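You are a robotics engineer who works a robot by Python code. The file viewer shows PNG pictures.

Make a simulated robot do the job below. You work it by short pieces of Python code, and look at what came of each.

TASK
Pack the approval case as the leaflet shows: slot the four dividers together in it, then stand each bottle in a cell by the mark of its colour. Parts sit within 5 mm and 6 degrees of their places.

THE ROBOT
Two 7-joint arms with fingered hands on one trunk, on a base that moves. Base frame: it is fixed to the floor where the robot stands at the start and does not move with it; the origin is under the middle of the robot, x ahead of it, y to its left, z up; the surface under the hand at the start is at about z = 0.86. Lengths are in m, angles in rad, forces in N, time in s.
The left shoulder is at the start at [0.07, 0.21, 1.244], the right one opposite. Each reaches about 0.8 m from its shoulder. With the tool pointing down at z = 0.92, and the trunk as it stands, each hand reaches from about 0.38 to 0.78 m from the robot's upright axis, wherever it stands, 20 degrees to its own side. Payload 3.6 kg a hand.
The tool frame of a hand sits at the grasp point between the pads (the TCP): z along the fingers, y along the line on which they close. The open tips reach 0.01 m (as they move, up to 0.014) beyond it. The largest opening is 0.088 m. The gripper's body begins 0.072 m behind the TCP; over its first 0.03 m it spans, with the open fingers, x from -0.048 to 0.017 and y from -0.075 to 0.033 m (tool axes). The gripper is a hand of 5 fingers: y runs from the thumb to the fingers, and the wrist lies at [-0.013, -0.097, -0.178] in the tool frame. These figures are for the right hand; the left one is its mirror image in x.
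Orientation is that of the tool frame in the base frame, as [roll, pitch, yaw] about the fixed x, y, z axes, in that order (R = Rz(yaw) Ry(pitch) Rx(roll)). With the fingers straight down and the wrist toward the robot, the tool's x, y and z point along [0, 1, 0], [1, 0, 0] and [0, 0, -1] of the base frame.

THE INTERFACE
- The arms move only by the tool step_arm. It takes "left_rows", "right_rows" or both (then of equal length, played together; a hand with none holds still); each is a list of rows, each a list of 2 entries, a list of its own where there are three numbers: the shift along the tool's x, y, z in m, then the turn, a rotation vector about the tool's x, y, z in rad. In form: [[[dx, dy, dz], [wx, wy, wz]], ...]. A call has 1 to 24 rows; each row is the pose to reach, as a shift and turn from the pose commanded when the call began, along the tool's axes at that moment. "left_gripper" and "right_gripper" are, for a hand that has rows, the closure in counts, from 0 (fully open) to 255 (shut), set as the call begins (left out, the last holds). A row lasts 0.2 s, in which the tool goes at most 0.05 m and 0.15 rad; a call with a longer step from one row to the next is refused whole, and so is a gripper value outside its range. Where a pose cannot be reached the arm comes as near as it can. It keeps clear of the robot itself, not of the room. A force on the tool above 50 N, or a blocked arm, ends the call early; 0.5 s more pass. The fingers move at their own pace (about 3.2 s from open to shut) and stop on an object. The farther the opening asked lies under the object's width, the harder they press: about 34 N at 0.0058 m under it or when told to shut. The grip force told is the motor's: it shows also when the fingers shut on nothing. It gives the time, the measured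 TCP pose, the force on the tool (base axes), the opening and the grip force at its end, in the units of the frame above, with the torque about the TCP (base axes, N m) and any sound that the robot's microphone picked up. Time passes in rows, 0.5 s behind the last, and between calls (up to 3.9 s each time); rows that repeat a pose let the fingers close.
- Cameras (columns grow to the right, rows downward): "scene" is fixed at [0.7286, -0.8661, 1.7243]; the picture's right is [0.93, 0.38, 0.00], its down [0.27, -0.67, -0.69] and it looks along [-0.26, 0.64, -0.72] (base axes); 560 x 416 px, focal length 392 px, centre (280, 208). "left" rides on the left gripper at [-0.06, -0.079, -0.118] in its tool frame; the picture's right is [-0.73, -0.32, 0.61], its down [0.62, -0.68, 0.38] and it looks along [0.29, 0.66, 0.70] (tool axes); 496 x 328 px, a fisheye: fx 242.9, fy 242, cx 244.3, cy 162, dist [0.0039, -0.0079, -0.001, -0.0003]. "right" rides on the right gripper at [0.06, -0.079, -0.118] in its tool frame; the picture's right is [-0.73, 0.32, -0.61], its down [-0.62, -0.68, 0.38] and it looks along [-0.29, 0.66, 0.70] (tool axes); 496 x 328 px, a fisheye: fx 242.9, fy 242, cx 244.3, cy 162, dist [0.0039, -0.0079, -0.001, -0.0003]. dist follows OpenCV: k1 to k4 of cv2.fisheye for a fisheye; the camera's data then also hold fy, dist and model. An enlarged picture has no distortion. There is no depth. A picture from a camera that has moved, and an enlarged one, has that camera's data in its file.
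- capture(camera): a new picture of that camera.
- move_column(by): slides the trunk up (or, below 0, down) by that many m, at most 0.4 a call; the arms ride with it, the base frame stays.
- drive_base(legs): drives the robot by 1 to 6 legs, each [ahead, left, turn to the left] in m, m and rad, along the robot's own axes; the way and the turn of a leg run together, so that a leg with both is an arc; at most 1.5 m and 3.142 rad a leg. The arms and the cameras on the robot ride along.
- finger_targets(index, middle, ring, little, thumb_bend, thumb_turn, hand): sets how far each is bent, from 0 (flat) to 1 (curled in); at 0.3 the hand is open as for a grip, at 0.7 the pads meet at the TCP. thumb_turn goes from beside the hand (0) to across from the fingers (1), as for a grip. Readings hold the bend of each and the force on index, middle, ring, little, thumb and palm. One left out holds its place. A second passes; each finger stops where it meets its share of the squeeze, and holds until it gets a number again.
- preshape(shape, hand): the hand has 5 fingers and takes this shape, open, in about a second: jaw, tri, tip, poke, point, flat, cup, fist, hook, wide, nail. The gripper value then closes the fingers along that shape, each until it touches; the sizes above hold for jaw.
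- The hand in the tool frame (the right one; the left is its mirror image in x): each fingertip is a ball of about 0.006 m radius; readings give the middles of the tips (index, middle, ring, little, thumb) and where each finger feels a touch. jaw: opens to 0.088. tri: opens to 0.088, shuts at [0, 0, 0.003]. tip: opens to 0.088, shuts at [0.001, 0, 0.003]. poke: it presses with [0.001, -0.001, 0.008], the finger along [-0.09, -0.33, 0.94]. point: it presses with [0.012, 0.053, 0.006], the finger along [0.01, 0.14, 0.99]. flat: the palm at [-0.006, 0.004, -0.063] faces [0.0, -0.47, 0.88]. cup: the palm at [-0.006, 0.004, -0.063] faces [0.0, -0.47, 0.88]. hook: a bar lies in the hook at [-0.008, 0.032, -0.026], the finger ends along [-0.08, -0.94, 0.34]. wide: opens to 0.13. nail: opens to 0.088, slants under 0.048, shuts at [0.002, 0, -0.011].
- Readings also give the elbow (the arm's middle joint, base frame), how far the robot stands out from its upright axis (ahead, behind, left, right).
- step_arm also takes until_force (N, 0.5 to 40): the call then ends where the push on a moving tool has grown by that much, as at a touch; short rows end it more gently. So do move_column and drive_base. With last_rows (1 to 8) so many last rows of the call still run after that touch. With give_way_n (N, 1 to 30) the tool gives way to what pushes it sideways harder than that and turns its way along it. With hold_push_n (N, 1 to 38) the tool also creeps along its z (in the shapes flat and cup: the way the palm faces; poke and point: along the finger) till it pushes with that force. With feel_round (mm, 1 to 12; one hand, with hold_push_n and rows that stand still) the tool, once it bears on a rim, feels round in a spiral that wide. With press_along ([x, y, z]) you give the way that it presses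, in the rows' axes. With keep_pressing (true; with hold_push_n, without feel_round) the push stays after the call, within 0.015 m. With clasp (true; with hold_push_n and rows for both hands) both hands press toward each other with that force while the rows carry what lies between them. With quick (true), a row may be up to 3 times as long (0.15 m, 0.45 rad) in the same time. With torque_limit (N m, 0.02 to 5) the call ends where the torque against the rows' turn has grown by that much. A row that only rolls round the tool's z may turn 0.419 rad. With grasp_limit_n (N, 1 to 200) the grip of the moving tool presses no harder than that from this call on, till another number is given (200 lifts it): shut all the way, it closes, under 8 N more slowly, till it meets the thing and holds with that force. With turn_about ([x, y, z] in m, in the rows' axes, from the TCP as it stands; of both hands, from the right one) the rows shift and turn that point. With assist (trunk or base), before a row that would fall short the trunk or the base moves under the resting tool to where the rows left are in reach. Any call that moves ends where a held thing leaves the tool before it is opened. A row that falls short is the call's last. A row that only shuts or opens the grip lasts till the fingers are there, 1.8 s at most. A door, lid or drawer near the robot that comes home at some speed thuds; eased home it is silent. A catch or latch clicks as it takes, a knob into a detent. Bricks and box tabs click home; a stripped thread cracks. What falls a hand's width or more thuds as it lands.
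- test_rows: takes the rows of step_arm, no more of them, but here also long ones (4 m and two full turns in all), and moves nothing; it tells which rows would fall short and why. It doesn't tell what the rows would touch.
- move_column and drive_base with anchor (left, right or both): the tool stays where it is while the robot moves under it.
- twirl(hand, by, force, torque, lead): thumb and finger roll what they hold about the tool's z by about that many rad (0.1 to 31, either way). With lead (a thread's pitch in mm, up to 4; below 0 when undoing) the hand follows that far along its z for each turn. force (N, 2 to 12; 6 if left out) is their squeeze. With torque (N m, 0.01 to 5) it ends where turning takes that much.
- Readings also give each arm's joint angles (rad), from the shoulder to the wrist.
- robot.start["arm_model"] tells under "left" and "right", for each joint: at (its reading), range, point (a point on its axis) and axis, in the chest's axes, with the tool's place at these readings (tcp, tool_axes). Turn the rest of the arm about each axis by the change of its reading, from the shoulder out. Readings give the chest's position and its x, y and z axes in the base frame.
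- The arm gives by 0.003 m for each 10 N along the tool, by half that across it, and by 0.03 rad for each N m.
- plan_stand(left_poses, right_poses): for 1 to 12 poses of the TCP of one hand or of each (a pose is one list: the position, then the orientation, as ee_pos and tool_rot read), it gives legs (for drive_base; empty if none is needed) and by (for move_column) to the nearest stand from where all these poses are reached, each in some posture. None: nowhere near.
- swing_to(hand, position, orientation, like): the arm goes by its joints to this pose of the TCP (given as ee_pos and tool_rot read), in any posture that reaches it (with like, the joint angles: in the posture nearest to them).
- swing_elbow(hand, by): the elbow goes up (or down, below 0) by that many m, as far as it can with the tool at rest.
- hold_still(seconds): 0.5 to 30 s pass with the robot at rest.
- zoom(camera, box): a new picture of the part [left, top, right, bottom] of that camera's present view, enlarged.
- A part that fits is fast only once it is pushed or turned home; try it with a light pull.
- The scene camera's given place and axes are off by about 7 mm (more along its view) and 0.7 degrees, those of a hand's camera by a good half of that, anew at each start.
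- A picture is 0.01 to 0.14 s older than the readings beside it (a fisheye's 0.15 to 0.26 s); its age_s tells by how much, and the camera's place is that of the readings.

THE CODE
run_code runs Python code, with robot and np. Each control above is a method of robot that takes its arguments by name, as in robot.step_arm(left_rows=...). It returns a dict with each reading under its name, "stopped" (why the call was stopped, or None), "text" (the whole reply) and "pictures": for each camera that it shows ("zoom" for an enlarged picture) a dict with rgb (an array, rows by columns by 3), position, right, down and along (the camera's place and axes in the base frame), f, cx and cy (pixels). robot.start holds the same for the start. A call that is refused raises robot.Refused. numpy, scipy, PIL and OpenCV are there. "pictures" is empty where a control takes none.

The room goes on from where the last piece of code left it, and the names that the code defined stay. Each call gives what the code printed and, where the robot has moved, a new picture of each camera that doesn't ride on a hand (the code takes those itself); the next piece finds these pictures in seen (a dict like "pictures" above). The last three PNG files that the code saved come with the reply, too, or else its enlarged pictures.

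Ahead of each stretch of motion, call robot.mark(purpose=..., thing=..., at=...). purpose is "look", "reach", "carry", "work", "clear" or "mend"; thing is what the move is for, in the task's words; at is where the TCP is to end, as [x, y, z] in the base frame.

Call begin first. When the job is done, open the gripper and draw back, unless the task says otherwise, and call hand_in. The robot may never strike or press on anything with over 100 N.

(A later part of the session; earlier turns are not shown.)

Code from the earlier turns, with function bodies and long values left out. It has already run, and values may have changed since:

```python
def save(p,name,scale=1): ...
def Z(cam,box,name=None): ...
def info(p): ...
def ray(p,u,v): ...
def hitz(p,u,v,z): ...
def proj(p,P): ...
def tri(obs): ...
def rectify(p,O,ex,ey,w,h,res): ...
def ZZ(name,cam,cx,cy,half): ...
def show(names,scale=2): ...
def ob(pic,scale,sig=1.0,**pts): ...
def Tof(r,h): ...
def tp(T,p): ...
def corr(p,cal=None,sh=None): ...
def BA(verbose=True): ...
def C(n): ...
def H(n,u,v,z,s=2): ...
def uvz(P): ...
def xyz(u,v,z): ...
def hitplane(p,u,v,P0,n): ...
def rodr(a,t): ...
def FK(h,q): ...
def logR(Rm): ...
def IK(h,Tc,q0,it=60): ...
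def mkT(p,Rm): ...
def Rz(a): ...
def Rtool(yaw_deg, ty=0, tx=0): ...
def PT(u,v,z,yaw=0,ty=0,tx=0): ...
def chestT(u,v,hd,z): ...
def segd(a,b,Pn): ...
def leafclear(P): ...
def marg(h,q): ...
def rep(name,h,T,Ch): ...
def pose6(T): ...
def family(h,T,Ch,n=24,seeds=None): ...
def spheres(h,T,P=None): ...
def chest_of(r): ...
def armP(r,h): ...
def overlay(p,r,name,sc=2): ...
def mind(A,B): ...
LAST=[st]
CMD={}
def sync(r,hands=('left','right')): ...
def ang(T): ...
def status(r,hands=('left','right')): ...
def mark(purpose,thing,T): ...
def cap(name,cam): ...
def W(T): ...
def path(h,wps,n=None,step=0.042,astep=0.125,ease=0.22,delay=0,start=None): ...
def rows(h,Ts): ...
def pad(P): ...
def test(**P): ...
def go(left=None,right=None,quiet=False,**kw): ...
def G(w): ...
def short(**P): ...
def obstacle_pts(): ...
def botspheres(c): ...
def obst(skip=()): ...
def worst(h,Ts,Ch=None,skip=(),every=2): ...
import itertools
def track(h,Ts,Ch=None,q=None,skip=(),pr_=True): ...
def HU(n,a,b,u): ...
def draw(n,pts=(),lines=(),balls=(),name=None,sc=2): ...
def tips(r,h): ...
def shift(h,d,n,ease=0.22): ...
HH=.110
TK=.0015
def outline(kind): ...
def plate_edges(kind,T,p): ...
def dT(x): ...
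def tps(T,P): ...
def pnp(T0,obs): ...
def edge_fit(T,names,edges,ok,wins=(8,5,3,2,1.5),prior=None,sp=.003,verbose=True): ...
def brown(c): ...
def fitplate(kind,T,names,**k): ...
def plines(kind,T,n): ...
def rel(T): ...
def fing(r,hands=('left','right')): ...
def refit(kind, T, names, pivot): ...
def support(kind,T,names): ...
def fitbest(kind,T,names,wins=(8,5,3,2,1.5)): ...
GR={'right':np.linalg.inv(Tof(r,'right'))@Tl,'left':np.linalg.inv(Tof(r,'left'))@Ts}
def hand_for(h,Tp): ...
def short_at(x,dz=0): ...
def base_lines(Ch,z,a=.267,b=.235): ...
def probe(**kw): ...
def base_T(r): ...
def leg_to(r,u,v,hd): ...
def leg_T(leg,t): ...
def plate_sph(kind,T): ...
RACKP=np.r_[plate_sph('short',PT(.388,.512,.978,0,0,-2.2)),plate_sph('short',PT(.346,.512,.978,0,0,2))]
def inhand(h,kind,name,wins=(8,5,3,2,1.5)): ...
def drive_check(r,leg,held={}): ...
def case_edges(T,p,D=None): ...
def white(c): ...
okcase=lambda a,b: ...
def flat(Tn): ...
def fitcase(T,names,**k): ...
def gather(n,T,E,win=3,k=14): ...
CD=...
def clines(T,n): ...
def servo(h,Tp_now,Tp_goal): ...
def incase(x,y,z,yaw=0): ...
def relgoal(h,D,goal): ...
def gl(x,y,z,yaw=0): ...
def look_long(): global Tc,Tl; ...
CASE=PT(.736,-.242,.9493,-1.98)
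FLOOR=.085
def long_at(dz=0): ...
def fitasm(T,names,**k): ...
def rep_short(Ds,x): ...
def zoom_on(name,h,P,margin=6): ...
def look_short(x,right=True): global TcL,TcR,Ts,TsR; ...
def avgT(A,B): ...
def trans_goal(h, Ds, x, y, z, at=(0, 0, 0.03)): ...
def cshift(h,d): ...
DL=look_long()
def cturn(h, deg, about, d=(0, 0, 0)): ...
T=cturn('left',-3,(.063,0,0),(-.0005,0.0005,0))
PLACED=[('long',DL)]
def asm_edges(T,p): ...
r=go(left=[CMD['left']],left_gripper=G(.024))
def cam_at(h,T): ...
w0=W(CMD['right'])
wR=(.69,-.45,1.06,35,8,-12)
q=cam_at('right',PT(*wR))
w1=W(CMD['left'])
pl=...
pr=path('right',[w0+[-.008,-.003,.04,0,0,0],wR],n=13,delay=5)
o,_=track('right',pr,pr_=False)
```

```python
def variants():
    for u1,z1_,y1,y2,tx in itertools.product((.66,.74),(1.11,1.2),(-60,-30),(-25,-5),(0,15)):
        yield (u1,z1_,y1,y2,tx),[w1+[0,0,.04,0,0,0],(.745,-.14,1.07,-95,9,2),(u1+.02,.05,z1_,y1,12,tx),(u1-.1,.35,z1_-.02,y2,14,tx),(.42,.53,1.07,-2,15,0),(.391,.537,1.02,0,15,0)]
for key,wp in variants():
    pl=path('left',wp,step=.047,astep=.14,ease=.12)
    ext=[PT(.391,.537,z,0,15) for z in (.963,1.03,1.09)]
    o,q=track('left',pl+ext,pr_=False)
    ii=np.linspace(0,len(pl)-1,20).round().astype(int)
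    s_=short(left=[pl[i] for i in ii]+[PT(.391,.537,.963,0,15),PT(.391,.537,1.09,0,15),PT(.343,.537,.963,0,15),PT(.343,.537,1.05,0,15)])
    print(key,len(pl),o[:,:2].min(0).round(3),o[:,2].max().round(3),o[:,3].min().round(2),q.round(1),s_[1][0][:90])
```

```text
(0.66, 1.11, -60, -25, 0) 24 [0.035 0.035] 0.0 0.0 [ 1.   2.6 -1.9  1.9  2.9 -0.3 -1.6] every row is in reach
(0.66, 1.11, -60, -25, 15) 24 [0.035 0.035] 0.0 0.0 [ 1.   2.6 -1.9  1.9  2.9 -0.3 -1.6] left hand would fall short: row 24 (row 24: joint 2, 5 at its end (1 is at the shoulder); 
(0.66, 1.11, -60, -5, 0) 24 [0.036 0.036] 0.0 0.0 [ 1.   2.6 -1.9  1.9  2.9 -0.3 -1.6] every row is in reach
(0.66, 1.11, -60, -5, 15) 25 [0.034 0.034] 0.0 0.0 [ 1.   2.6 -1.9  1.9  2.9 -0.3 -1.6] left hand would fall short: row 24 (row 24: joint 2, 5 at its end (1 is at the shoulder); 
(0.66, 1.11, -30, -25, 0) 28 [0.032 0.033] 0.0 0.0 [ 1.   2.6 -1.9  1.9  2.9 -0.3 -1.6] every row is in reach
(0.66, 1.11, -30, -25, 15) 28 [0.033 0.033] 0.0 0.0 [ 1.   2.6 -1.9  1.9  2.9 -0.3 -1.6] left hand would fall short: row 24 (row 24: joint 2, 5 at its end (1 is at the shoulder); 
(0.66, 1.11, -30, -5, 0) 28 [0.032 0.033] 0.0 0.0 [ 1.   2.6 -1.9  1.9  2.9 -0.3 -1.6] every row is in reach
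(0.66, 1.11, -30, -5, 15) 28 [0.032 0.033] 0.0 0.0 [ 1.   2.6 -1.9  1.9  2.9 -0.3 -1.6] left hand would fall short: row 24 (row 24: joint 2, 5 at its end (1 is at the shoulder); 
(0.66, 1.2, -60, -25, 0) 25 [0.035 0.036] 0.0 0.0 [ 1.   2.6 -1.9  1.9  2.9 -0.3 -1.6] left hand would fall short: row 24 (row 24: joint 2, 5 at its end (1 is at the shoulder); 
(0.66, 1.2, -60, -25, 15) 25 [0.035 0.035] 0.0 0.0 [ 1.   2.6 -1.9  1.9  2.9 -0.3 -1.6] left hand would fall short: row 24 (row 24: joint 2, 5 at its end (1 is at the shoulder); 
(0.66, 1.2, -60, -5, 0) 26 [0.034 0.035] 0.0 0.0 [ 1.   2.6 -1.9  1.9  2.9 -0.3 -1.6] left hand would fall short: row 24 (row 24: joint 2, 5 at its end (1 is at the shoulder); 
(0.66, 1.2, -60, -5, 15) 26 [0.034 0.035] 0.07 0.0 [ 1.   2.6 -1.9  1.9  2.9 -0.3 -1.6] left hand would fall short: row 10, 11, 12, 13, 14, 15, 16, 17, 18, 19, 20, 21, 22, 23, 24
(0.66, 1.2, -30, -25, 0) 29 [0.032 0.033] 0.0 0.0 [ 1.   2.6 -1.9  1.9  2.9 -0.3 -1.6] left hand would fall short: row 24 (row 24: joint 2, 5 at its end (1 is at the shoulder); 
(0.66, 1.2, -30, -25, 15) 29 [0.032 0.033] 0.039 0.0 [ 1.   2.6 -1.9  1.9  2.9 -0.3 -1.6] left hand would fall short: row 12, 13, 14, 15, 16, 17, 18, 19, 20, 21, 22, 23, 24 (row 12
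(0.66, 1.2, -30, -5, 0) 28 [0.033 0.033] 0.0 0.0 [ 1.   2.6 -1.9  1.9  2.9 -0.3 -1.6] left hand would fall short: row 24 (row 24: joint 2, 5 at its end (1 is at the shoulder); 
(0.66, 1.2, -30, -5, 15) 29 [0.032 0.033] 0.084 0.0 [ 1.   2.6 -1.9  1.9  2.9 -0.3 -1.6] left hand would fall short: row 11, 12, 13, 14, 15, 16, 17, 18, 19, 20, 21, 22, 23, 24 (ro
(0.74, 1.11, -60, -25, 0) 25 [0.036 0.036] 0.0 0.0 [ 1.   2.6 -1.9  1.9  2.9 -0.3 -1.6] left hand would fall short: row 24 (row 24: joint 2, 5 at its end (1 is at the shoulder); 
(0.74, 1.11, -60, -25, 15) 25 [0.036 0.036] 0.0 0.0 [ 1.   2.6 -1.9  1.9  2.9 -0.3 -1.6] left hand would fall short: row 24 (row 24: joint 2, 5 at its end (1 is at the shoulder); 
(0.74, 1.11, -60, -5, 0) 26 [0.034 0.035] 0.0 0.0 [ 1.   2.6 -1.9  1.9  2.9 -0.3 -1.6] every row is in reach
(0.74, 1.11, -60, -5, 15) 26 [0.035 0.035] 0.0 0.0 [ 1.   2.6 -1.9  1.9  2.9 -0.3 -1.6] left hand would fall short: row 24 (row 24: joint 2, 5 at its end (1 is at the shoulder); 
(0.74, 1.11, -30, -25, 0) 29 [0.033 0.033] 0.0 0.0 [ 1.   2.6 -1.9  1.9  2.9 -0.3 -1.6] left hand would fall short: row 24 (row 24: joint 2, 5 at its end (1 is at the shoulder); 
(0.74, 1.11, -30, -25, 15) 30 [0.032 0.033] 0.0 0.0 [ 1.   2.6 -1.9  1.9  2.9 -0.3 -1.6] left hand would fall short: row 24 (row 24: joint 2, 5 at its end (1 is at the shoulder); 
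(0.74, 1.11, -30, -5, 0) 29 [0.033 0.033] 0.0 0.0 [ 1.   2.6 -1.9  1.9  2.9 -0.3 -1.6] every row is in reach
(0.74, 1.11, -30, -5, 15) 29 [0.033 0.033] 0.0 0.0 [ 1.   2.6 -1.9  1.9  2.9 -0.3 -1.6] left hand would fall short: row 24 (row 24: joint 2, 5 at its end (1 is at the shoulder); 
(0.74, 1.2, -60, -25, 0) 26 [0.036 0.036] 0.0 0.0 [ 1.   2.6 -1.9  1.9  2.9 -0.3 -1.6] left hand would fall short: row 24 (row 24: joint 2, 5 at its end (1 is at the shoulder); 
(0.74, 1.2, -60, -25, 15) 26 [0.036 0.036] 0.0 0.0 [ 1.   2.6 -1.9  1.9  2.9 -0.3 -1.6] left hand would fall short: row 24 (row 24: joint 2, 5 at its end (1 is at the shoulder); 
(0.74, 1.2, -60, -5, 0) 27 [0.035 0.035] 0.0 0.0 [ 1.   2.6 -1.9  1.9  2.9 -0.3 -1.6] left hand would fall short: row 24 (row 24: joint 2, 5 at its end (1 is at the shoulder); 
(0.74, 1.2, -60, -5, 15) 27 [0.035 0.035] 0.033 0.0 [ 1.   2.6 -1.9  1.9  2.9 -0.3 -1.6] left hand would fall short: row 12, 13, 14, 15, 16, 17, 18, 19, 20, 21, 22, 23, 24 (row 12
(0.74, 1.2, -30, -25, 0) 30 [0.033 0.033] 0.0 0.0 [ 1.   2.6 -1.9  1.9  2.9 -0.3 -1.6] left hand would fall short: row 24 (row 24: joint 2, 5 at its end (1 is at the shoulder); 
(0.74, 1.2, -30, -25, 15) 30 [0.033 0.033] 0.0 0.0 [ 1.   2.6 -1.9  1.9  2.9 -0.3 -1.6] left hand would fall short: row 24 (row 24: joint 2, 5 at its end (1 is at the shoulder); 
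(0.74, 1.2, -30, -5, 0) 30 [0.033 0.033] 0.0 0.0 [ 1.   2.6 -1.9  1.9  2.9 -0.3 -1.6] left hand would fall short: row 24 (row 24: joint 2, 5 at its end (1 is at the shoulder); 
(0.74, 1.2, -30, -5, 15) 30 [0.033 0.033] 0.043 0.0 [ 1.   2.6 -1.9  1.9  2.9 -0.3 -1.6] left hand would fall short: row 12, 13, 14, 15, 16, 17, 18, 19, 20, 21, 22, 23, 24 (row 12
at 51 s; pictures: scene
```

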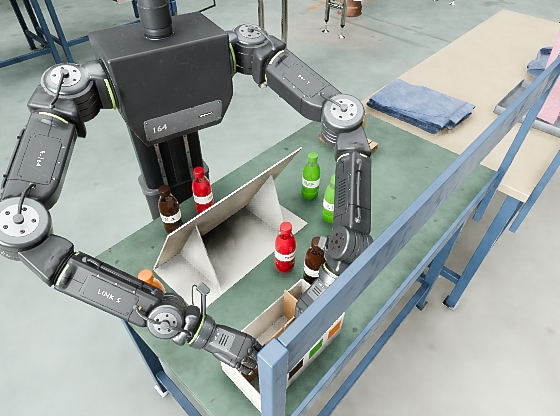

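```python
pl=path('left',[w1+[0,0,.04,0,0,0],(.745,-.14,1.07,-95,9,2),(.68,.05,1.10,-68,12,0),(.56,.33,1.085,-30,14,0),(.42,.52,1.05,-3,15,0),(.391,.537,1.01,0,15,0)],n=24,ease=.13)
print(short(left=pl,right=pr));o,_=track('left',pl,pr_=False);print(o.min(0));o,_=track('right',pr)
mark('reach','second cross divider',PT(.391,.537,.963))
r=go(left=pl,right=pr,right_gripper=G(.024))
cap('law','left');cap('raw','right');ZZ('la','left',320,160,100);ZZ('sa','scene',280,335,70)
show(['la','raw','sa'])
```

```text
(24, ['every row is in reach'])
[0.0328 0.0333 0.     0.    ]
0 [  0.73  -0.32   0.96  20.76  15.47 -21.86] hand 0.085 arm 0.075 e 0.000 m 0.73 [ 0.37 -0.52  1.23] [ 1.2  0.7 -1.8  1.4  0.6 -0.   1.1]
1 [  0.73  -0.32   0.96  20.76  15.47 -21.86] hand 0.085 arm 0.075 e 0.000 m 0.73 [ 0.37 -0.52  1.23] [ 1.2  0.7 -1.8  1.4  0.6 -0.   1.1]
2 [  0.73  -0.32   0.96  20.76  15.47 -21.86] hand 0.085 arm 0.075 e 0.000 m 0.73 [ 0.37 -0.52  1.23] [ 1.2  0.7 -1.8  1.4  0.6 -0.   1.1]
3 [  0.73  -0.32   0.96  20.76  15.47 -21.86] hand 0.085 arm 0.075 e 0.000 m 0.73 [ 0.37 -0.52  1.23] [ 1.2  0.7 -1.8  1.4  0.6 -0.   1.1]
4 [  0.73  -0.32   0.96  20.76  15.47 -21.86] hand 0.085 arm 0.075 e 0.000 m 0.73 [ 0.37 -0.52  1.23] [ 1.2  0.7 -1.8  1.4  0.6 -0.   1.1]
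5 [  0.73  -0.32   0.97  20.76  15.47 -21.86] hand 0.086 arm 0.080 e 0.000 m 0.72 [ 0.37 -0.52  1.23] [ 1.3  0.7 -1.8  1.4  0.6 -0.   1.1]
6 [  0.72  -0.32   0.99  20.76  15.47 -21.86] hand 0.085 arm 0.084 e 0.000 m 0.69 [ 0.36 -0.53  1.25] [ 1.3  0.7 -1.9  1.5  0.7 -0.1  1.1]
7 [  0.71  -0.33   1.02  21.67  14.99 -21.23] hand 0.076 arm 0.096 e 0.000 m 0.55 [ 0.36 -0.54  1.29] [ 1.5  0.8 -2.   1.5  0.7 -0.   1.1]
8 [  0.71  -0.36   1.04  24.26  13.64 -19.44] hand 0.084 arm 0.123 e 0.000 m 0.26 [ 0.36 -0.54  1.34] [ 1.7  0.7 -2.3  1.5  0.8  0.1  1.1]
9 [  0.7   -0.39   1.05  27.49  11.94 -17.21] hand 0.096 arm 0.154 e 0.000 m 0.01 [ 0.37 -0.53  1.37] [ 1.9  0.7 -2.6  1.5  0.8  0.3  1.2]
10 [  0.7   -0.42   1.06  30.98  10.11 -14.79] hand 0.103 arm 0.183 e 0.000 m 0.00 [ 0.36 -0.54  1.38] [ 1.9  0.7 -2.6  1.4  0.4  0.4  1.5]
11 [  0.69  -0.44   1.06  33.98   8.54 -12.71] hand 0.112 arm 0.205 e 0.000 m 0.02 [ 0.36 -0.54  1.37] [ 1.9  0.7 -2.5  1.4  0.2  0.5  1.6]
12 [  0.69  -0.45   1.06  35.     8.   -12.  ] hand 0.116 arm 0.212 e 0.000 m 0.01 [ 0.36 -0.54  1.37] [ 1.9  0.7 -2.6  1.3  0.2  0.5  1.6]
  err left [ 4.4  2.6 -3.8] mm [ 0.01  0.03 -0.37] deg
  err right [-0.7  1.3  1.3] mm [-0.06  0.02 -0.14] deg
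["left joints allow a turn about the tool's z of: [2.793, -0.873]", "right joints allow a turn about the tool's z of: [0.349, -0.873]"]
t 57.2 stopped None base [ 0.161 -0.077] -15.2 chest z 1.3227 []
  left [0.3954 0.5396 1.0062] [-0.38 15.01  0.03] F [-0.4  0.9 -0.2] M [0.03 0.04 0.01] w 0.0237 g 0.1 ff [0.0, 0.0, 0.1, 0.1, 0.0, 0.0]
     q [1.433, 2.541, -2.059, 1.778, 1.977, -0.34, -0.965] elbow [0.1   0.356 1.34 ] leaf clr 0.220
  right [ 0.6893 -0.4487  1.0613] [ 34.86   7.96 -11.95] F [ 0.3 -0.5  0.4] M [0.   0.   0.02] w 0.0239 g 0.0 ff [0.1, 0.0, 0.0, 0.0, 0.0, 0.0]
     q [1.887, 0.71, -2.553, 1.321, 0.187, 0.527, 1.651] elbow [ 0.357 -0.543  1.371] leaf clr 0.214
at 57 s; pictures: scene, v0_la.png, v1_raw.png, v2_sa.png
```

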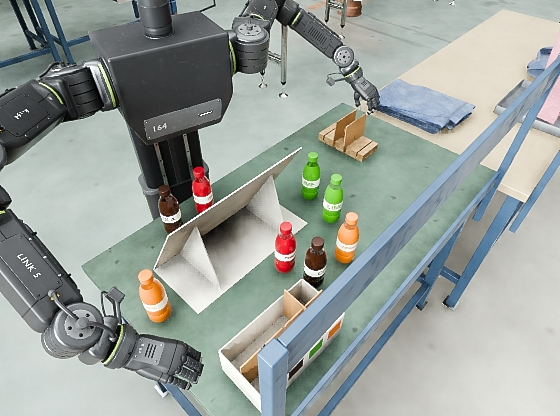

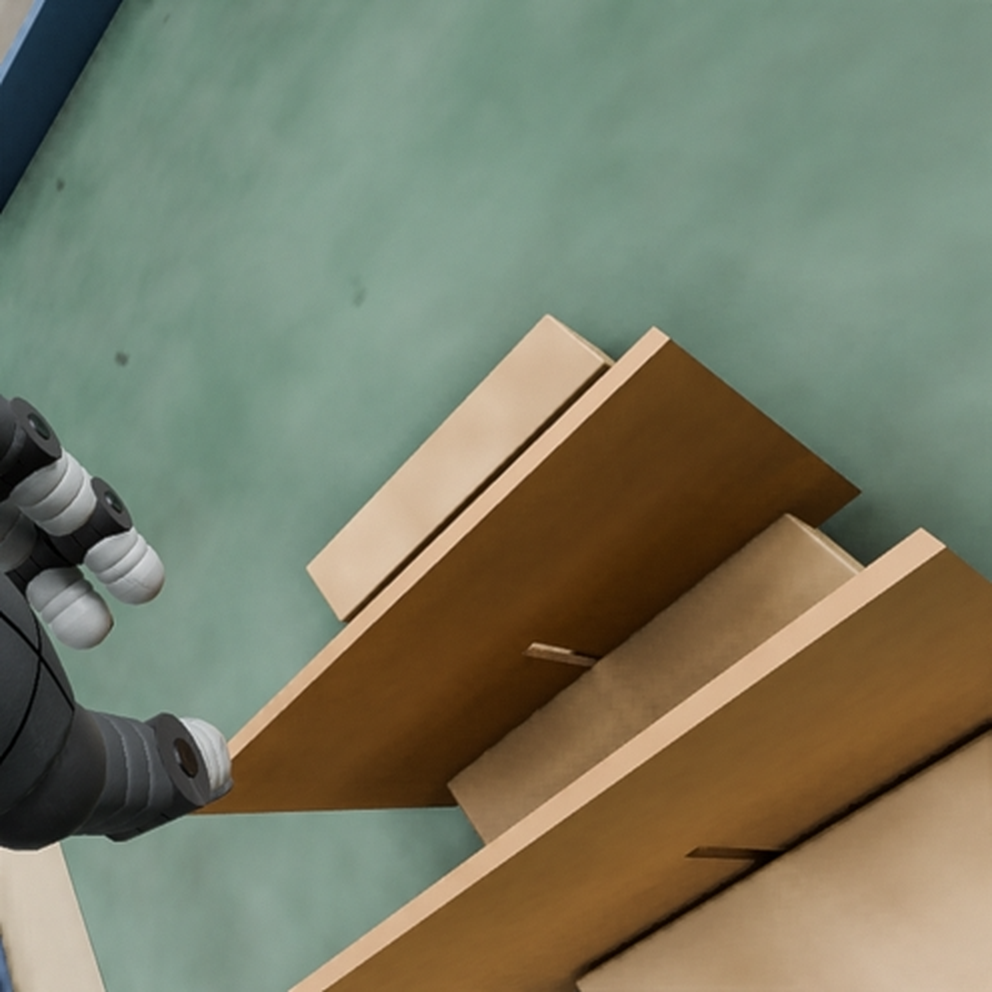

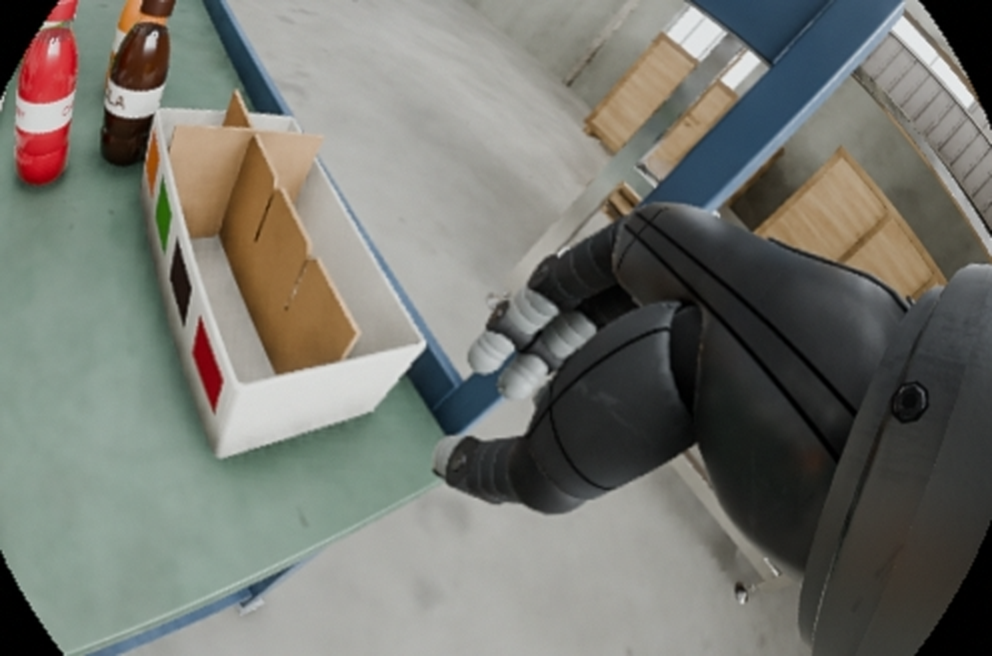

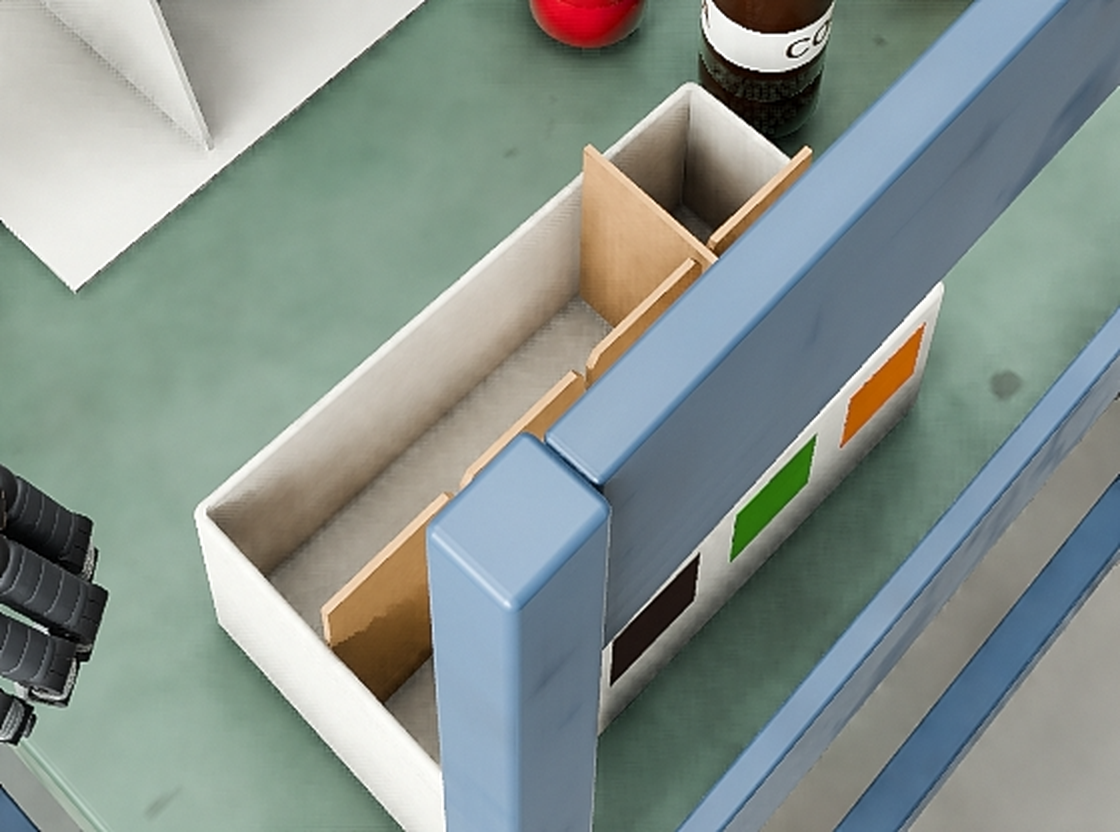

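```python
Ts=fitplate('short',PT(.388,.512,.978,0,0,-2.2),['la'],wins=(10,8,5,3,2,1.5));print('sh1',W(Ts))
def standing(Tcase):
    return lambda Tn:np.r_[((np.linalg.inv(Tcase)@Tn)[2,3]-(FLOOR-HH))/.0001,(np.linalg.inv(Tcase)@Tn)[2,0]/.0005]
def look_asm(extra=()):
    global TcR
    cap('raw','right');zoom_on('rc','right',tps(CASE,[(x,y,z) for x in (-.13,.13) for y in (-.067,.067) for z in (-.025,.06)]))
    TcR=fitcase(CASE,['rc'],wins=(10,6,4,3,2));print('case',W(TcR));Ln=clines(TcR,'rc')
    for i,(k,Dp) in enumerate(PLACED):
        T=fitplate(k,TcR@Dp,['rc'],wins=(5,3,2,1.5),prior=standing(TcR),verbose=False);Dp=np.linalg.inv(TcR)@T;PLACED[i]=(k,Dp)
        print(k,(Dp[:3,3]*1000).round(1),rel(Dp if k=='long' else np.linalg.inv(gl(0,0,0,90))@Dp)[3:]);Ln+=plines(k,T,'rc')
    draw('rc',lines=Ln)
PLACED=[('long',gl(-.0005,-.0007,FLOOR-HH)),('short',gl(.063,-.0005,FLOOR-HH,91.5))]
look_asm()
sync(r)
g=uvz(tp(Ts,(.025,0,.015)));Tg=PT(g[0]+.002,g[1],g[2],0,15);print(W(Tg))
pl=path('left',[W(Tg)],n=4);print(short(left=pl))
r=go(left=pl);sync(r)
r=robot.finger_targets(index=0.708,middle=0.694,ring=0.675,little=0.65,thumb_bend=0.71,hand='left');status(r,['left']);fing(r,['left'])
cap('law','left');ZZ('la','left',305,165,100)
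Ts=fitbest('short',Ts,['la'],wins=(14,10,8,5,3,2,1.5));print(W(Ts));GR['left']=np.linalg.inv(Tof(r,'left'))@Ts;print(rel(GR['left']))
draw('la',lines=plines('short',Ts,'la'))
```

```text
edges [(165, 0.11)] sd mm/deg [0.03 0.07 0.16] [0.04 0.03 0.04]
sh1 [ 0.3885  0.5116  0.9772  0.0747  0.0082 -1.9217]
edges [(210, 0.06)] sd mm/deg [0.17 0.05 0.1 ] [0.05 0.03 0.02]
case [ 0.7351 -0.2433  0.9497 -1.8243 -0.0353 -0.097 ]
long [ -0.5  -0.3 -24.9] [-0.2  -0.71 -0.25]
short [ 62.7  -1.  -24.5] [-0.02  1.22 -0.02]
[ 0.391   0.5366  0.9622 -0.     15.     -0.    ]
(4, ['every row is in reach'])
  err left [ 1.1 -1.1  2.4] mm [-0.05 -0.03  0.3 ] deg
["left joints allow a turn about the tool's z of: [2.967, -0.873]"]
t 58.4 stopped None base [ 0.161 -0.077] -15.2 chest z 1.3227 []
  left [0.392  0.5355 0.9646] [ 0.31 14.95 -0.03] F [-0.   0.6  0.2] M [ 0.04 -0.02 -0.02] w 0.0237 g 0.1 ff [0.0, 0.0, 0.1, 0.0, 0.1, 0.0]
     q [1.536, 2.515, -2.187, 1.719, 1.941, -0.283, -0.993] elbow [0.105 0.36  1.313] leaf clr 0.220
t 59.9 stopped None base [ 0.161 -0.077] -15.2 chest z 1.3226 []
  left [0.392  0.5355 0.9646] [ 0.31 14.95  0.03] F [-0.8  0.7  0. ] M [-0.01  0.01  0.02] w 0.0 g 3.0 ff [2.1, 1.2, 0.1, 0.1, 3.3, 0.0]
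     q [1.534, 2.515, -2.187, 1.719, 1.941, -0.283, -0.993] elbow [0.105 0.36  1.313] leaf clr 0.220
left bend [0.68, 0.68, 0.67, 0.65, 0.71, 1.0] ff [2.1, 1.2, 0.1, 0.1, 3.3, 0.0] 
  tips [[-0.0046, 0.0067, 0.0047], [0.0083, 0.0075, 0.0028], [0.0237, 0.0103, 0.0], [0.0356, 0.0133, -0.009], [0.0002, -0.005, 0.002]] 
  touch [[-0.0049, 0.004, 0.0033], [0.0094, 0.0033, 0.003], None, None, [0.0007, 0.0009, 0.0025]]
support 0.91 edges [(217, 0.23)] sd mm/deg [0.05 0.09 0.1 ] [0.03 0.05 0.04]
[ 0.3918  0.514   0.9778  0.085  -0.0698  1.1235]
[-17.33  -0.33 -18.33 -15.02   0.23   1.09]
at 60 s; pictures: scene, d_rc.png, d_la.png
```

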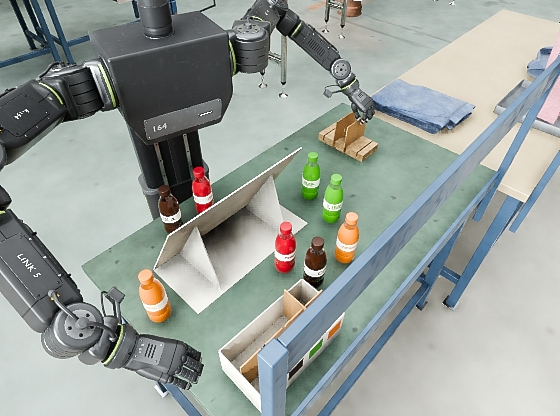

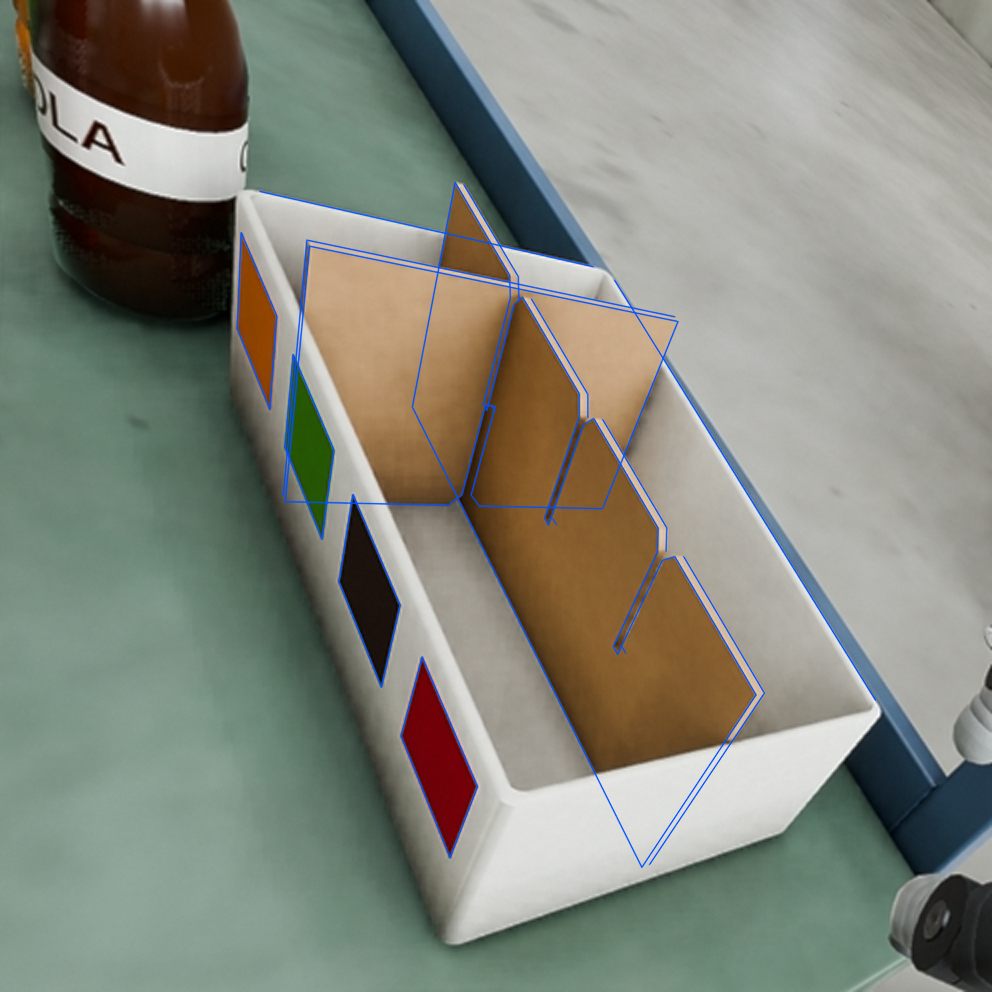

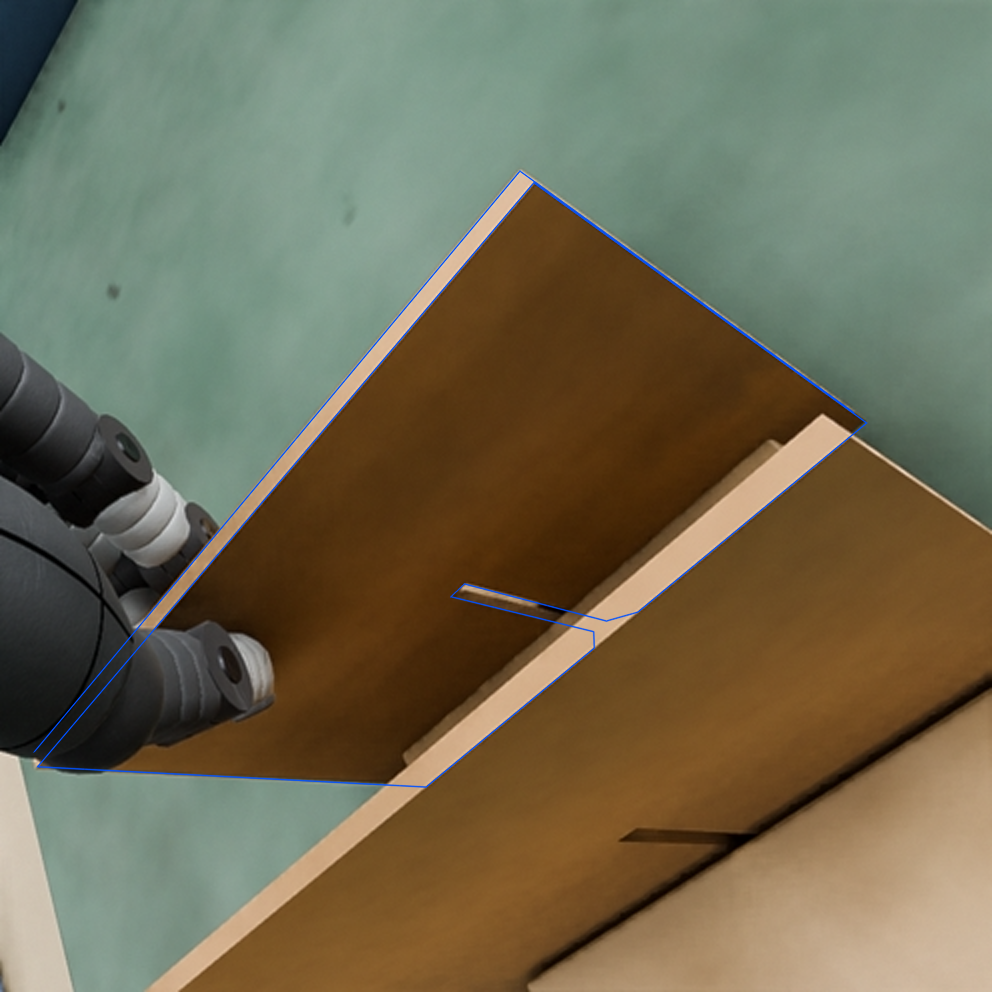

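```python
sync(r)
mark('carry','second cross divider into its slot',hand_for('left',short_at(0)))
r=go(left=shift('left',[0,0,.04],4));sync(r,['left']);fing(r,['left'])
def inhand2():
    global Ts
    cap('law','left');ZZ('la','left',305,165,100)
    T=refit('short',Tof(LAST[0],'left')@GR['left'],['la'],(.025,0,.017));GR['left']=np.linalg.inv(Tof(LAST[0],'left'))@T
    Ts=inhand('left','short','la');print(W(Ts));draw('la',lines=plines('short',Ts,'la'))
inhand2()
def carry_path(x):
    w=W(hand_for('left',short_at(x,.135)));a=W(CMD['left'])
    return path('left',[a+[.035,-.005,.045,-2,0,0],(.57,.38,1.14,-28,14,0),(.67,.22,1.17,-50,13,0),(.73,-.06,1.17,w[3]+8,w[4],w[5]),w+[0,.02,.035,0,0,0],w],n=24,ease=.15)
pl=carry_path(0);print(W(pl[-1]))
print(short(left=pl));print(short(left=pl[::2]+[pl[-1]]+[hand_for('left',short_at(0,z)) for z in (.09,.06,.03,0,-.005)]+[hand_for('left',short_at(-.063,z)) for z in (.135,.06,-.003)]))
o,_=track('left',pl+[hand_for('left',short_at(0,z)) for z in (.09,.06,.03,0)]+[hand_for('left',short_at(-.063,z)) for z in (.135,.06,0)])
print([round(float(mind(plate_sph('short',T@GR['left']),np.r_[obst(),RACKP[len(RACKP)//2:]])),3) for T in pl])
```

```text
err left [-0.6  1.4  0.1] mm [ 0.11  0.   -0.  ] deg
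["left joints allow a turn about the tool's z of: [2.967, -0.873]"]
t 61.4 stopped None base [ 0.161 -0.077] -15.2 chest z 1.3227 []
  left [0.3914 0.5369 1.0047] [ 0.31 15.07  0.03] F [-0.2 -0.5  0. ] M [-0.01  0.02 -0.03] w 0.0 g 3.5 ff [1.4, 1.3, 0.1, 0.0, 2.6, 0.0]
     q [1.438, 2.55, -2.072, 1.789, 1.953, -0.33, -0.944] elbow [0.097 0.356 1.342] leaf clr 0.220
left bend [0.69, 0.7, 0.67, 0.65, 0.7, 1.0] ff [1.4, 1.3, 0.1, 0.0, 2.6, 0.0] 
  tips [[-0.0052, 0.0071, 0.0033], [0.0091, 0.0059, 0.0031], [0.0237, 0.0103, 0.0], [0.0356, 0.0133, -0.009], [0.001, -0.0055, 0.0032]] 
  touch [[-0.0049, 0.0022, 0.0031], [0.0075, 0.0019, 0.0029], None, None, [0.0006, -0.0015, 0.0024]]
support 0.91
edges [(200, 0.09)] sd mm/deg [0.02 0.05 0.07] [0.02 0.02 0.03]
support 0.91 edges [(199, 0.1)] sd mm/deg [0.02 0.05 0.07] [0.02 0.02 0.03]
left in hand [-18.71   1.23 -17.9  -13.58  -1.55   0.77] change [ 0.01  0.03  0.    0.01 -0.01 -0.  ]
[0.3927 0.5141 1.0171 1.8615 1.4879 0.7637]
[  0.7584  -0.2423   1.0963 -93.3408  13.6008  -0.7931]
(24, ['every row is in reach'])
(21, ['every row is in reach'])
0 [ 0.4   0.54  1.01  0.18 15.07  0.03] hand 0.258 arm 0.216 e 0.000 m 0.03 [0.1  0.36 1.35] [ 1.4  2.5 -2.1  1.8  1.9 -0.3 -0.9]
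1 [ 0.41  0.54  1.03 -0.36 15.07  0.03] hand 0.259 arm 0.216 e 0.000 m 0.04 [0.11 0.36 1.36] [ 1.3  2.5 -2.   1.8  1.9 -0.3 -0.9]
2 [ 0.43  0.53  1.05 -1.86 15.07  0.03] hand 0.261 arm 0.216 e 0.000 m 0.07 [0.12 0.37 1.38] [ 1.3  2.5 -1.9  1.9  2.  -0.3 -0.8]
3 [ 0.46  0.51  1.08 -5.81 14.97  0.03] hand 0.258 arm 0.216 e 0.000 m 0.10 [0.13 0.37 1.4 ] [ 1.2  2.5 -1.8  1.9  2.  -0.4 -0.8]
4 [  0.49   0.48   1.1  -11.26  14.75   0.02] hand 0.250 arm 0.216 e 0.000 m 0.13 [0.15 0.37 1.41] [ 1.1  2.4 -1.7  2.   2.  -0.4 -0.7]
5 [  0.52   0.45   1.12 -17.14  14.49   0.01] hand 0.241 arm 0.216 e 0.000 m 0.16 [0.16 0.38 1.42] [ 1.1  2.4 -1.6  2.   1.9 -0.4 -0.7]
6 [  0.55   0.41   1.13 -23.11  14.22   0.  ] hand 0.232 arm 0.216 e 0.000 m 0.21 [0.18 0.38 1.42] [ 1.   2.4 -1.5  2.1  1.9 -0.5 -0.6]
7 [  0.57   0.37   1.14 -28.95  13.96   0.  ] hand 0.210 arm 0.216 e 0.000 m 0.28 [0.2  0.39 1.42] [ 1.   2.3 -1.4  2.1  1.9 -0.5 -0.6]
8 [  0.6    0.34   1.15 -34.41  13.65  -0.  ] hand 0.197 arm 0.216 e 0.000 m 0.37 [0.23 0.4  1.42] [ 0.9  2.2 -1.2  2.1  1.9 -0.5 -0.5]
9 [  0.63   0.3    1.16 -39.71  13.34   0.  ] hand 0.175 arm 0.216 e 0.000 m 0.39 [0.26 0.4  1.41] [ 0.9  2.1 -1.1  2.1  1.8 -0.6 -0.5]
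10 [  0.65   0.26   1.17 -45.17  13.08   0.  ] hand 0.151 arm 0.216 e 0.000 m 0.41 [0.3  0.41 1.4 ] [ 0.9  2.  -1.   2.1  1.8 -0.7 -0.4]
11 [  0.67   0.21   1.17 -51.03  13.    -0.  ] hand 0.133 arm 0.214 e 0.000 m 0.42 [0.33 0.41 1.37] [ 0.8  1.8 -0.9  2.1  1.7 -0.8 -0.4]
12 [  0.69   0.17   1.17 -57.53  13.06  -0.08] hand 0.121 arm 0.194 e 0.000 m 0.43 [0.37 0.4  1.34] [ 0.8  1.6 -0.8  2.1  1.6 -0.9 -0.4]
13 [  0.7    0.12   1.17 -64.34  13.19  -0.25] hand 0.111 arm 0.175 e 0.000 m 0.37 [0.41 0.39 1.3 ] [ 0.8  1.4 -0.7  2.1  1.6 -1.  -0.4]
14 [  0.71   0.07   1.17 -71.    13.33  -0.44] hand 0.104 arm 0.158 e 0.000 m 0.25 [0.45 0.36 1.27] [ 0.9  1.3 -0.7  2.   1.5 -1.2 -0.4]
15 [  0.71   0.02   1.17 -77.11  13.47  -0.62] hand 0.098 arm 0.141 e 0.000 m 0.17 [0.49 0.33 1.25] [ 1.   1.1 -0.7  1.9  1.5 -1.2 -0.4]
16 [  0.72  -0.02   1.17 -82.26  13.57  -0.75] hand 0.092 arm 0.125 e 0.000 m 0.12 [0.52 0.29 1.23] [ 1.   0.9 -0.8  1.9  1.4 -1.3 -0.5]
17 [  0.73  -0.07   1.17 -86.    13.6   -0.79] hand 0.085 arm 0.106 e 0.000 m 0.10 [0.54 0.25 1.23] [ 1.1  0.8 -0.8  1.8  1.4 -1.3 -0.5]
18 [  0.74  -0.12   1.17 -88.95  13.6   -0.79] hand 0.076 arm 0.088 e 0.000 m 0.10 [0.56 0.21 1.23] [ 1.1  0.6 -0.9  1.7  1.3 -1.3 -0.5]
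19 [  0.75  -0.16   1.16 -91.45  13.6   -0.79] hand 0.069 arm 0.074 e 0.000 m 0.12 [0.57 0.16 1.23] [ 1.2  0.5 -0.9  1.5  1.3 -1.3 -0.6]
20 [  0.76  -0.21   1.14 -93.1   13.6   -0.79] hand 0.064 arm 0.065 e 0.000 m 0.16 [0.57 0.12 1.23] [ 1.2  0.4 -1.   1.4  1.3 -1.2 -0.6]
21 [  0.76  -0.23   1.12 -93.34  13.6   -0.79] hand 0.065 arm 0.059 e 0.000 m 0.21 [0.57 0.1  1.22] [ 1.2  0.3 -1.   1.3  1.3 -1.2 -0.7]
22 [  0.76  -0.24   1.1  -93.34  13.6   -0.79] hand 0.064 arm 0.052 e 0.000 m 0.25 [0.57 0.09 1.22] [ 1.2  0.3 -1.   1.2  1.2 -1.2 -0.7]
23 [  0.76  -0.24   1.1  -93.34  13.6   -0.79] hand 0.064 arm 0.050 e 0.000 m 0.26 [0.57 0.09 1.21] [ 1.2  0.3 -1.   1.2  1.2 -1.2 -0.7]
24 [  0.76  -0.24   1.05 -93.34  13.6   -0.79] hand 0.065 arm 0.032 e 0.000 m 0.33 [0.56 0.09 1.19] [ 1.1  0.3 -1.   1.2  1.2 -1.1 -0.7]
25 [  0.76  -0.24   1.02 -93.34  13.6   -0.79] hand 0.065 arm 0.021 e 0.000 m 0.39 [0.55 0.09 1.18] [ 1.   0.2 -1.   1.1  1.2 -1.  -0.8]
26 [  0.76  -0.24   0.99 -93.34  13.6   -0.79] hand 0.072 arm 0.010 e 0.000 m 0.44 [0.55 0.08 1.17] [ 1.   0.2 -1.   1.1  1.2 -1.  -0.8]
27 [  0.76  -0.24   0.96 -93.34  13.6   -0.79] hand 0.072 arm 0.001 e 0.000 m 0.50 [0.54 0.08 1.16] [ 1.   0.2 -1.1  1.   1.2 -0.9 -0.9]
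28 [  0.76  -0.31   1.1  -93.34  13.6   -0.79] hand 0.066 arm 0.061 e 0.000 m 0.31 [0.56 0.03 1.23] [ 1.2  0.1 -1.   1.   1.2 -1.1 -0.7]
29 [  0.76  -0.31   1.02 -93.34  13.6   -0.79] hand 0.068 arm 0.033 e 0.000 m 0.44 [0.55 0.02 1.2 ] [ 1.1  0.  -1.1  0.9  1.2 -1.  -0.8]
30 [  0.76  -0.31   0.96 -93.34  13.6   -0.79] hand 0.078 arm 0.015 e 0.000 m 0.37 [0.54 0.01 1.18] [ 1.  -0.  -1.1  0.7  1.2 -0.9 -1. ]
[0.044, 0.056, 0.077, 0.105, 0.135, 0.153, 0.133, 0.117, 0.086, 0.063, 0.054, 0.058, 0.072, 0.045, 0.039, 0.061, 0.04, 0.044, 0.069, 0.075, 0.079, 0.093, 0.108, 0.113]
at 61 s; pictures: scene, d_la.png
```

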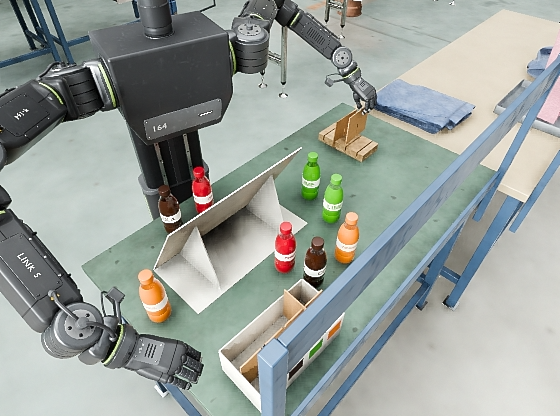

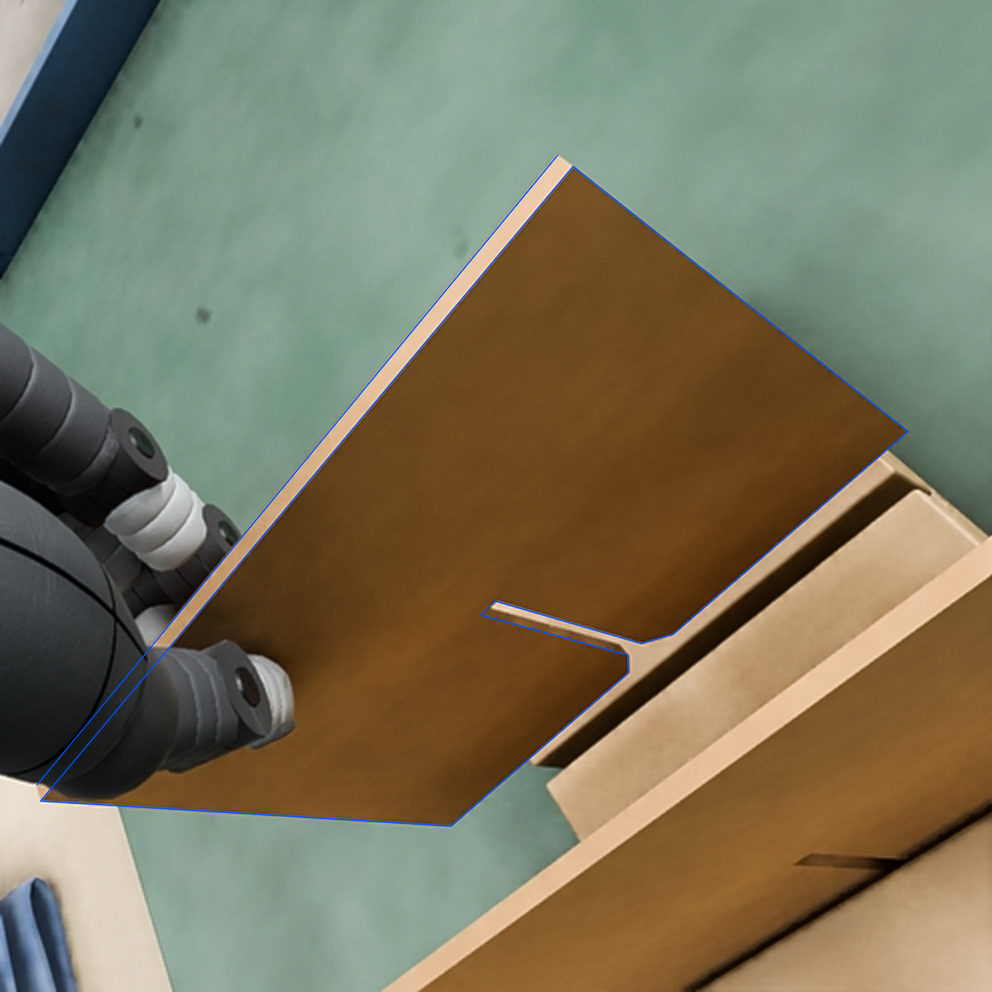

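```python
def carry_path(x,u1=.57,z1_=1.14,y1=-28,u2=.67,y2=-50,tx=0,ty=14):
    w=W(hand_for('left',short_at(x,.135)));a=W(CMD['left'])
    return path('left',[a+[.04,-.005,.025,-2,0,0],(u1,.38,z1_,y1,ty,tx),(u2,.19,1.165,y2,ty,tx),(.735,-.06,1.17,w[3]+8,w[4],w[5]),w+[0,.02,.035,0,0,0],w],n=24,ease=.15)
res=[]
for key in itertools.product((.57,.66),(1.07,1.14),(-10,-35),(.67,.74),(-30,-60),(0,),(0,14)):
    pl=carry_path(0,*key);o,q=track('left',pl+[hand_for('left',short_at(0,z)) for z in (.09,.06,.03,0)],pr_=False)
    Ts_=[CMD['left']]+pl;ms=max(np.linalg.norm(a[:3,3]-b[:3,3]) for a,b in zip(Ts_,Ts_[1:]));ma=max(np.linalg.norm(logR(a[:3,:3].T@b[:3,:3])) for a,b in zip(Ts_,Ts_[1:]))
    res.append((round(o[:,1].min(),3),round(o[:,0].min(),3),round(o[:,2].max(),3),round(o[3:,3].min(),2),round(ms,3),round(ma,3),key))
for a in sorted(res,reverse=True)[:14]: print([float(b) for b in a[:-1]],a[-1])
```

```text
[0.089, 0.064, 0.167, 0.0, 0.051, 0.152] (0.57, 1.07, -10, 0.74, -60, 0, 14)
[0.088, 0.064, 0.167, 0.0, 0.052, 0.155] (0.57, 1.14, -10, 0.74, -60, 0, 14)
[0.087, 0.064, 0.167, 0.0, 0.055, 0.162] (0.66, 1.14, -10, 0.74, -60, 0, 14)
[0.087, 0.064, 0.167, 0.0, 0.054, 0.16] (0.66, 1.07, -10, 0.74, -60, 0, 14)
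[0.087, 0.064, 0.167, 0.0, 0.054, 0.16] (0.57, 1.14, -10, 0.74, -30, 0, 14)
[0.087, 0.064, 0.167, 0.0, 0.053, 0.159] (0.57, 1.07, -10, 0.74, -30, 0, 14)
[0.087, 0.064, 0.167, 0.0, 0.051, 0.151] (0.57, 1.07, -10, 0.67, -60, 0, 14)
[0.086, 0.064, 0.167, 0.0, 0.054, 0.162] (0.66, 1.14, -10, 0.74, -30, 0, 14)
[0.086, 0.064, 0.167, 0.0, 0.054, 0.162] (0.66, 1.07, -10, 0.74, -30, 0, 14)
[0.086, 0.064, 0.167, 0.0, 0.052, 0.154] (0.57, 1.14, -10, 0.67, -30, 0, 14)
[0.086, 0.064, 0.167, 0.0, 0.051, 0.153] (0.57, 1.07, -10, 0.67, -30, 0, 14)
[0.085, 0.064, 0.167, 0.0, 0.054, 0.161] (0.66, 1.07, -10, 0.67, -60, 0, 14)
[0.085, 0.064, 0.167, 0.0, 0.054, 0.16] (0.66, 1.14, -10, 0.67, -30, 0, 14)
[0.084, 0.064, 0.167, 0.0, 0.054, 0.161] (0.66, 1.07, -10, 0.67, -30, 0, 14)
at 61 s; pictures: none, as the robot has not moved
```

```python
for key in itertools.product((.52,.57),(1.05,1.10),(-40,-55),(.62,.68),(-65,-80),(0,-10),(14,)):
    pl=carry_path(0,*key);o,q=track('left',pl+[hand_for('left',short_at(0,z)) for z in (.09,.06,.03,0)],pr_=False)
    Ts_=[CMD['left']]+pl;ms=max(np.linalg.norm(a[:3,3]-b[:3,3]) for a,b in zip(Ts_,Ts_[1:]));ma=max(np.linalg.norm(logR(a[:3,:3].T@b[:3,:3])) for a,b in zip(Ts_,Ts_[1:]))
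    res.append((round(o[:,1].min(),3),round(o[:,0].min(),3),round(o[:,2].max(),3),round(o[3:,3].min(),2),round(ms,3),round(ma,3),key))
for a in [a for a in sorted(res,reverse=True) if a[2]<.002][:16]: print([float(b) for b in a[:-1]],a[-1],round(min(mind(plate_sph('short',T@GR['left']),obst()) for T in carry_path(0,*a[-1])),3))
```

```text
[0.065, 0.064, 0.0, 0.18, 0.051, 0.163] (0.57, 1.05, -40, 0.62, -80, -10, 14) 0.032
[0.065, 0.064, 0.0, 0.17, 0.053, 0.168] (0.57, 1.05, -55, 0.62, -80, -10, 14) 0.033
[0.065, 0.064, 0.0, 0.17, 0.05, 0.16] (0.57, 1.05, -40, 0.68, -80, -10, 14) 0.036
[0.065, 0.064, 0.0, 0.16, 0.053, 0.168] (0.57, 1.05, -55, 0.68, -80, -10, 14) 0.038
[0.065, 0.064, 0.0, 0.15, 0.054, 0.168] (0.57, 1.05, -55, 0.68, -65, -10, 14) 0.033
[0.065, 0.064, 0.0, 0.15, 0.05, 0.16] (0.57, 1.1, -40, 0.68, -80, -10, 14) 0.036
[0.065, 0.064, 0.0, 0.14, 0.053, 0.165] (0.57, 1.1, -55, 0.68, -80, -10, 14) 0.037
[0.065, 0.064, 0.0, 0.1, 0.054, 0.17] (0.52, 1.05, -55, 0.62, -80, -10, 14) 0.033
[0.065, 0.064, 0.0, 0.09, 0.055, 0.171] (0.52, 1.05, -55, 0.68, -80, -10, 14) 0.037
[0.065, 0.064, 0.0, 0.08, 0.051, 0.162] (0.52, 1.05, -40, 0.68, -80, -10, 14) 0.036
[0.065, 0.064, 0.0, 0.07, 0.054, 0.169] (0.52, 1.1, -55, 0.68, -80, -10, 14) 0.037
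[0.064, 0.064, 0.0, 0.09, 0.051, 0.163] (0.52, 1.05, -40, 0.62, -80, -10, 14) 0.032
[0.064, 0.064, 0.0, 0.06, 0.05, 0.16] (0.52, 1.1, -40, 0.68, -80, -10, 14) 0.036
[0.063, 0.064, 0.0, 0.09, 0.055, 0.171] (0.52, 1.05, -55, 0.68, -65, -10, 14) 0.028
[0.062, 0.064, 0.0, 0.15, 0.052, 0.165] (0.57, 1.1, -55, 0.62, -80, -10, 14) 0.034
[0.061, 0.064, 0.0, 0.17, 0.049, 0.158] (0.57, 1.05, -40, 0.68, -65, -10, 14) 0.032
at 61 s; pictures: none, as the robot has not moved
```

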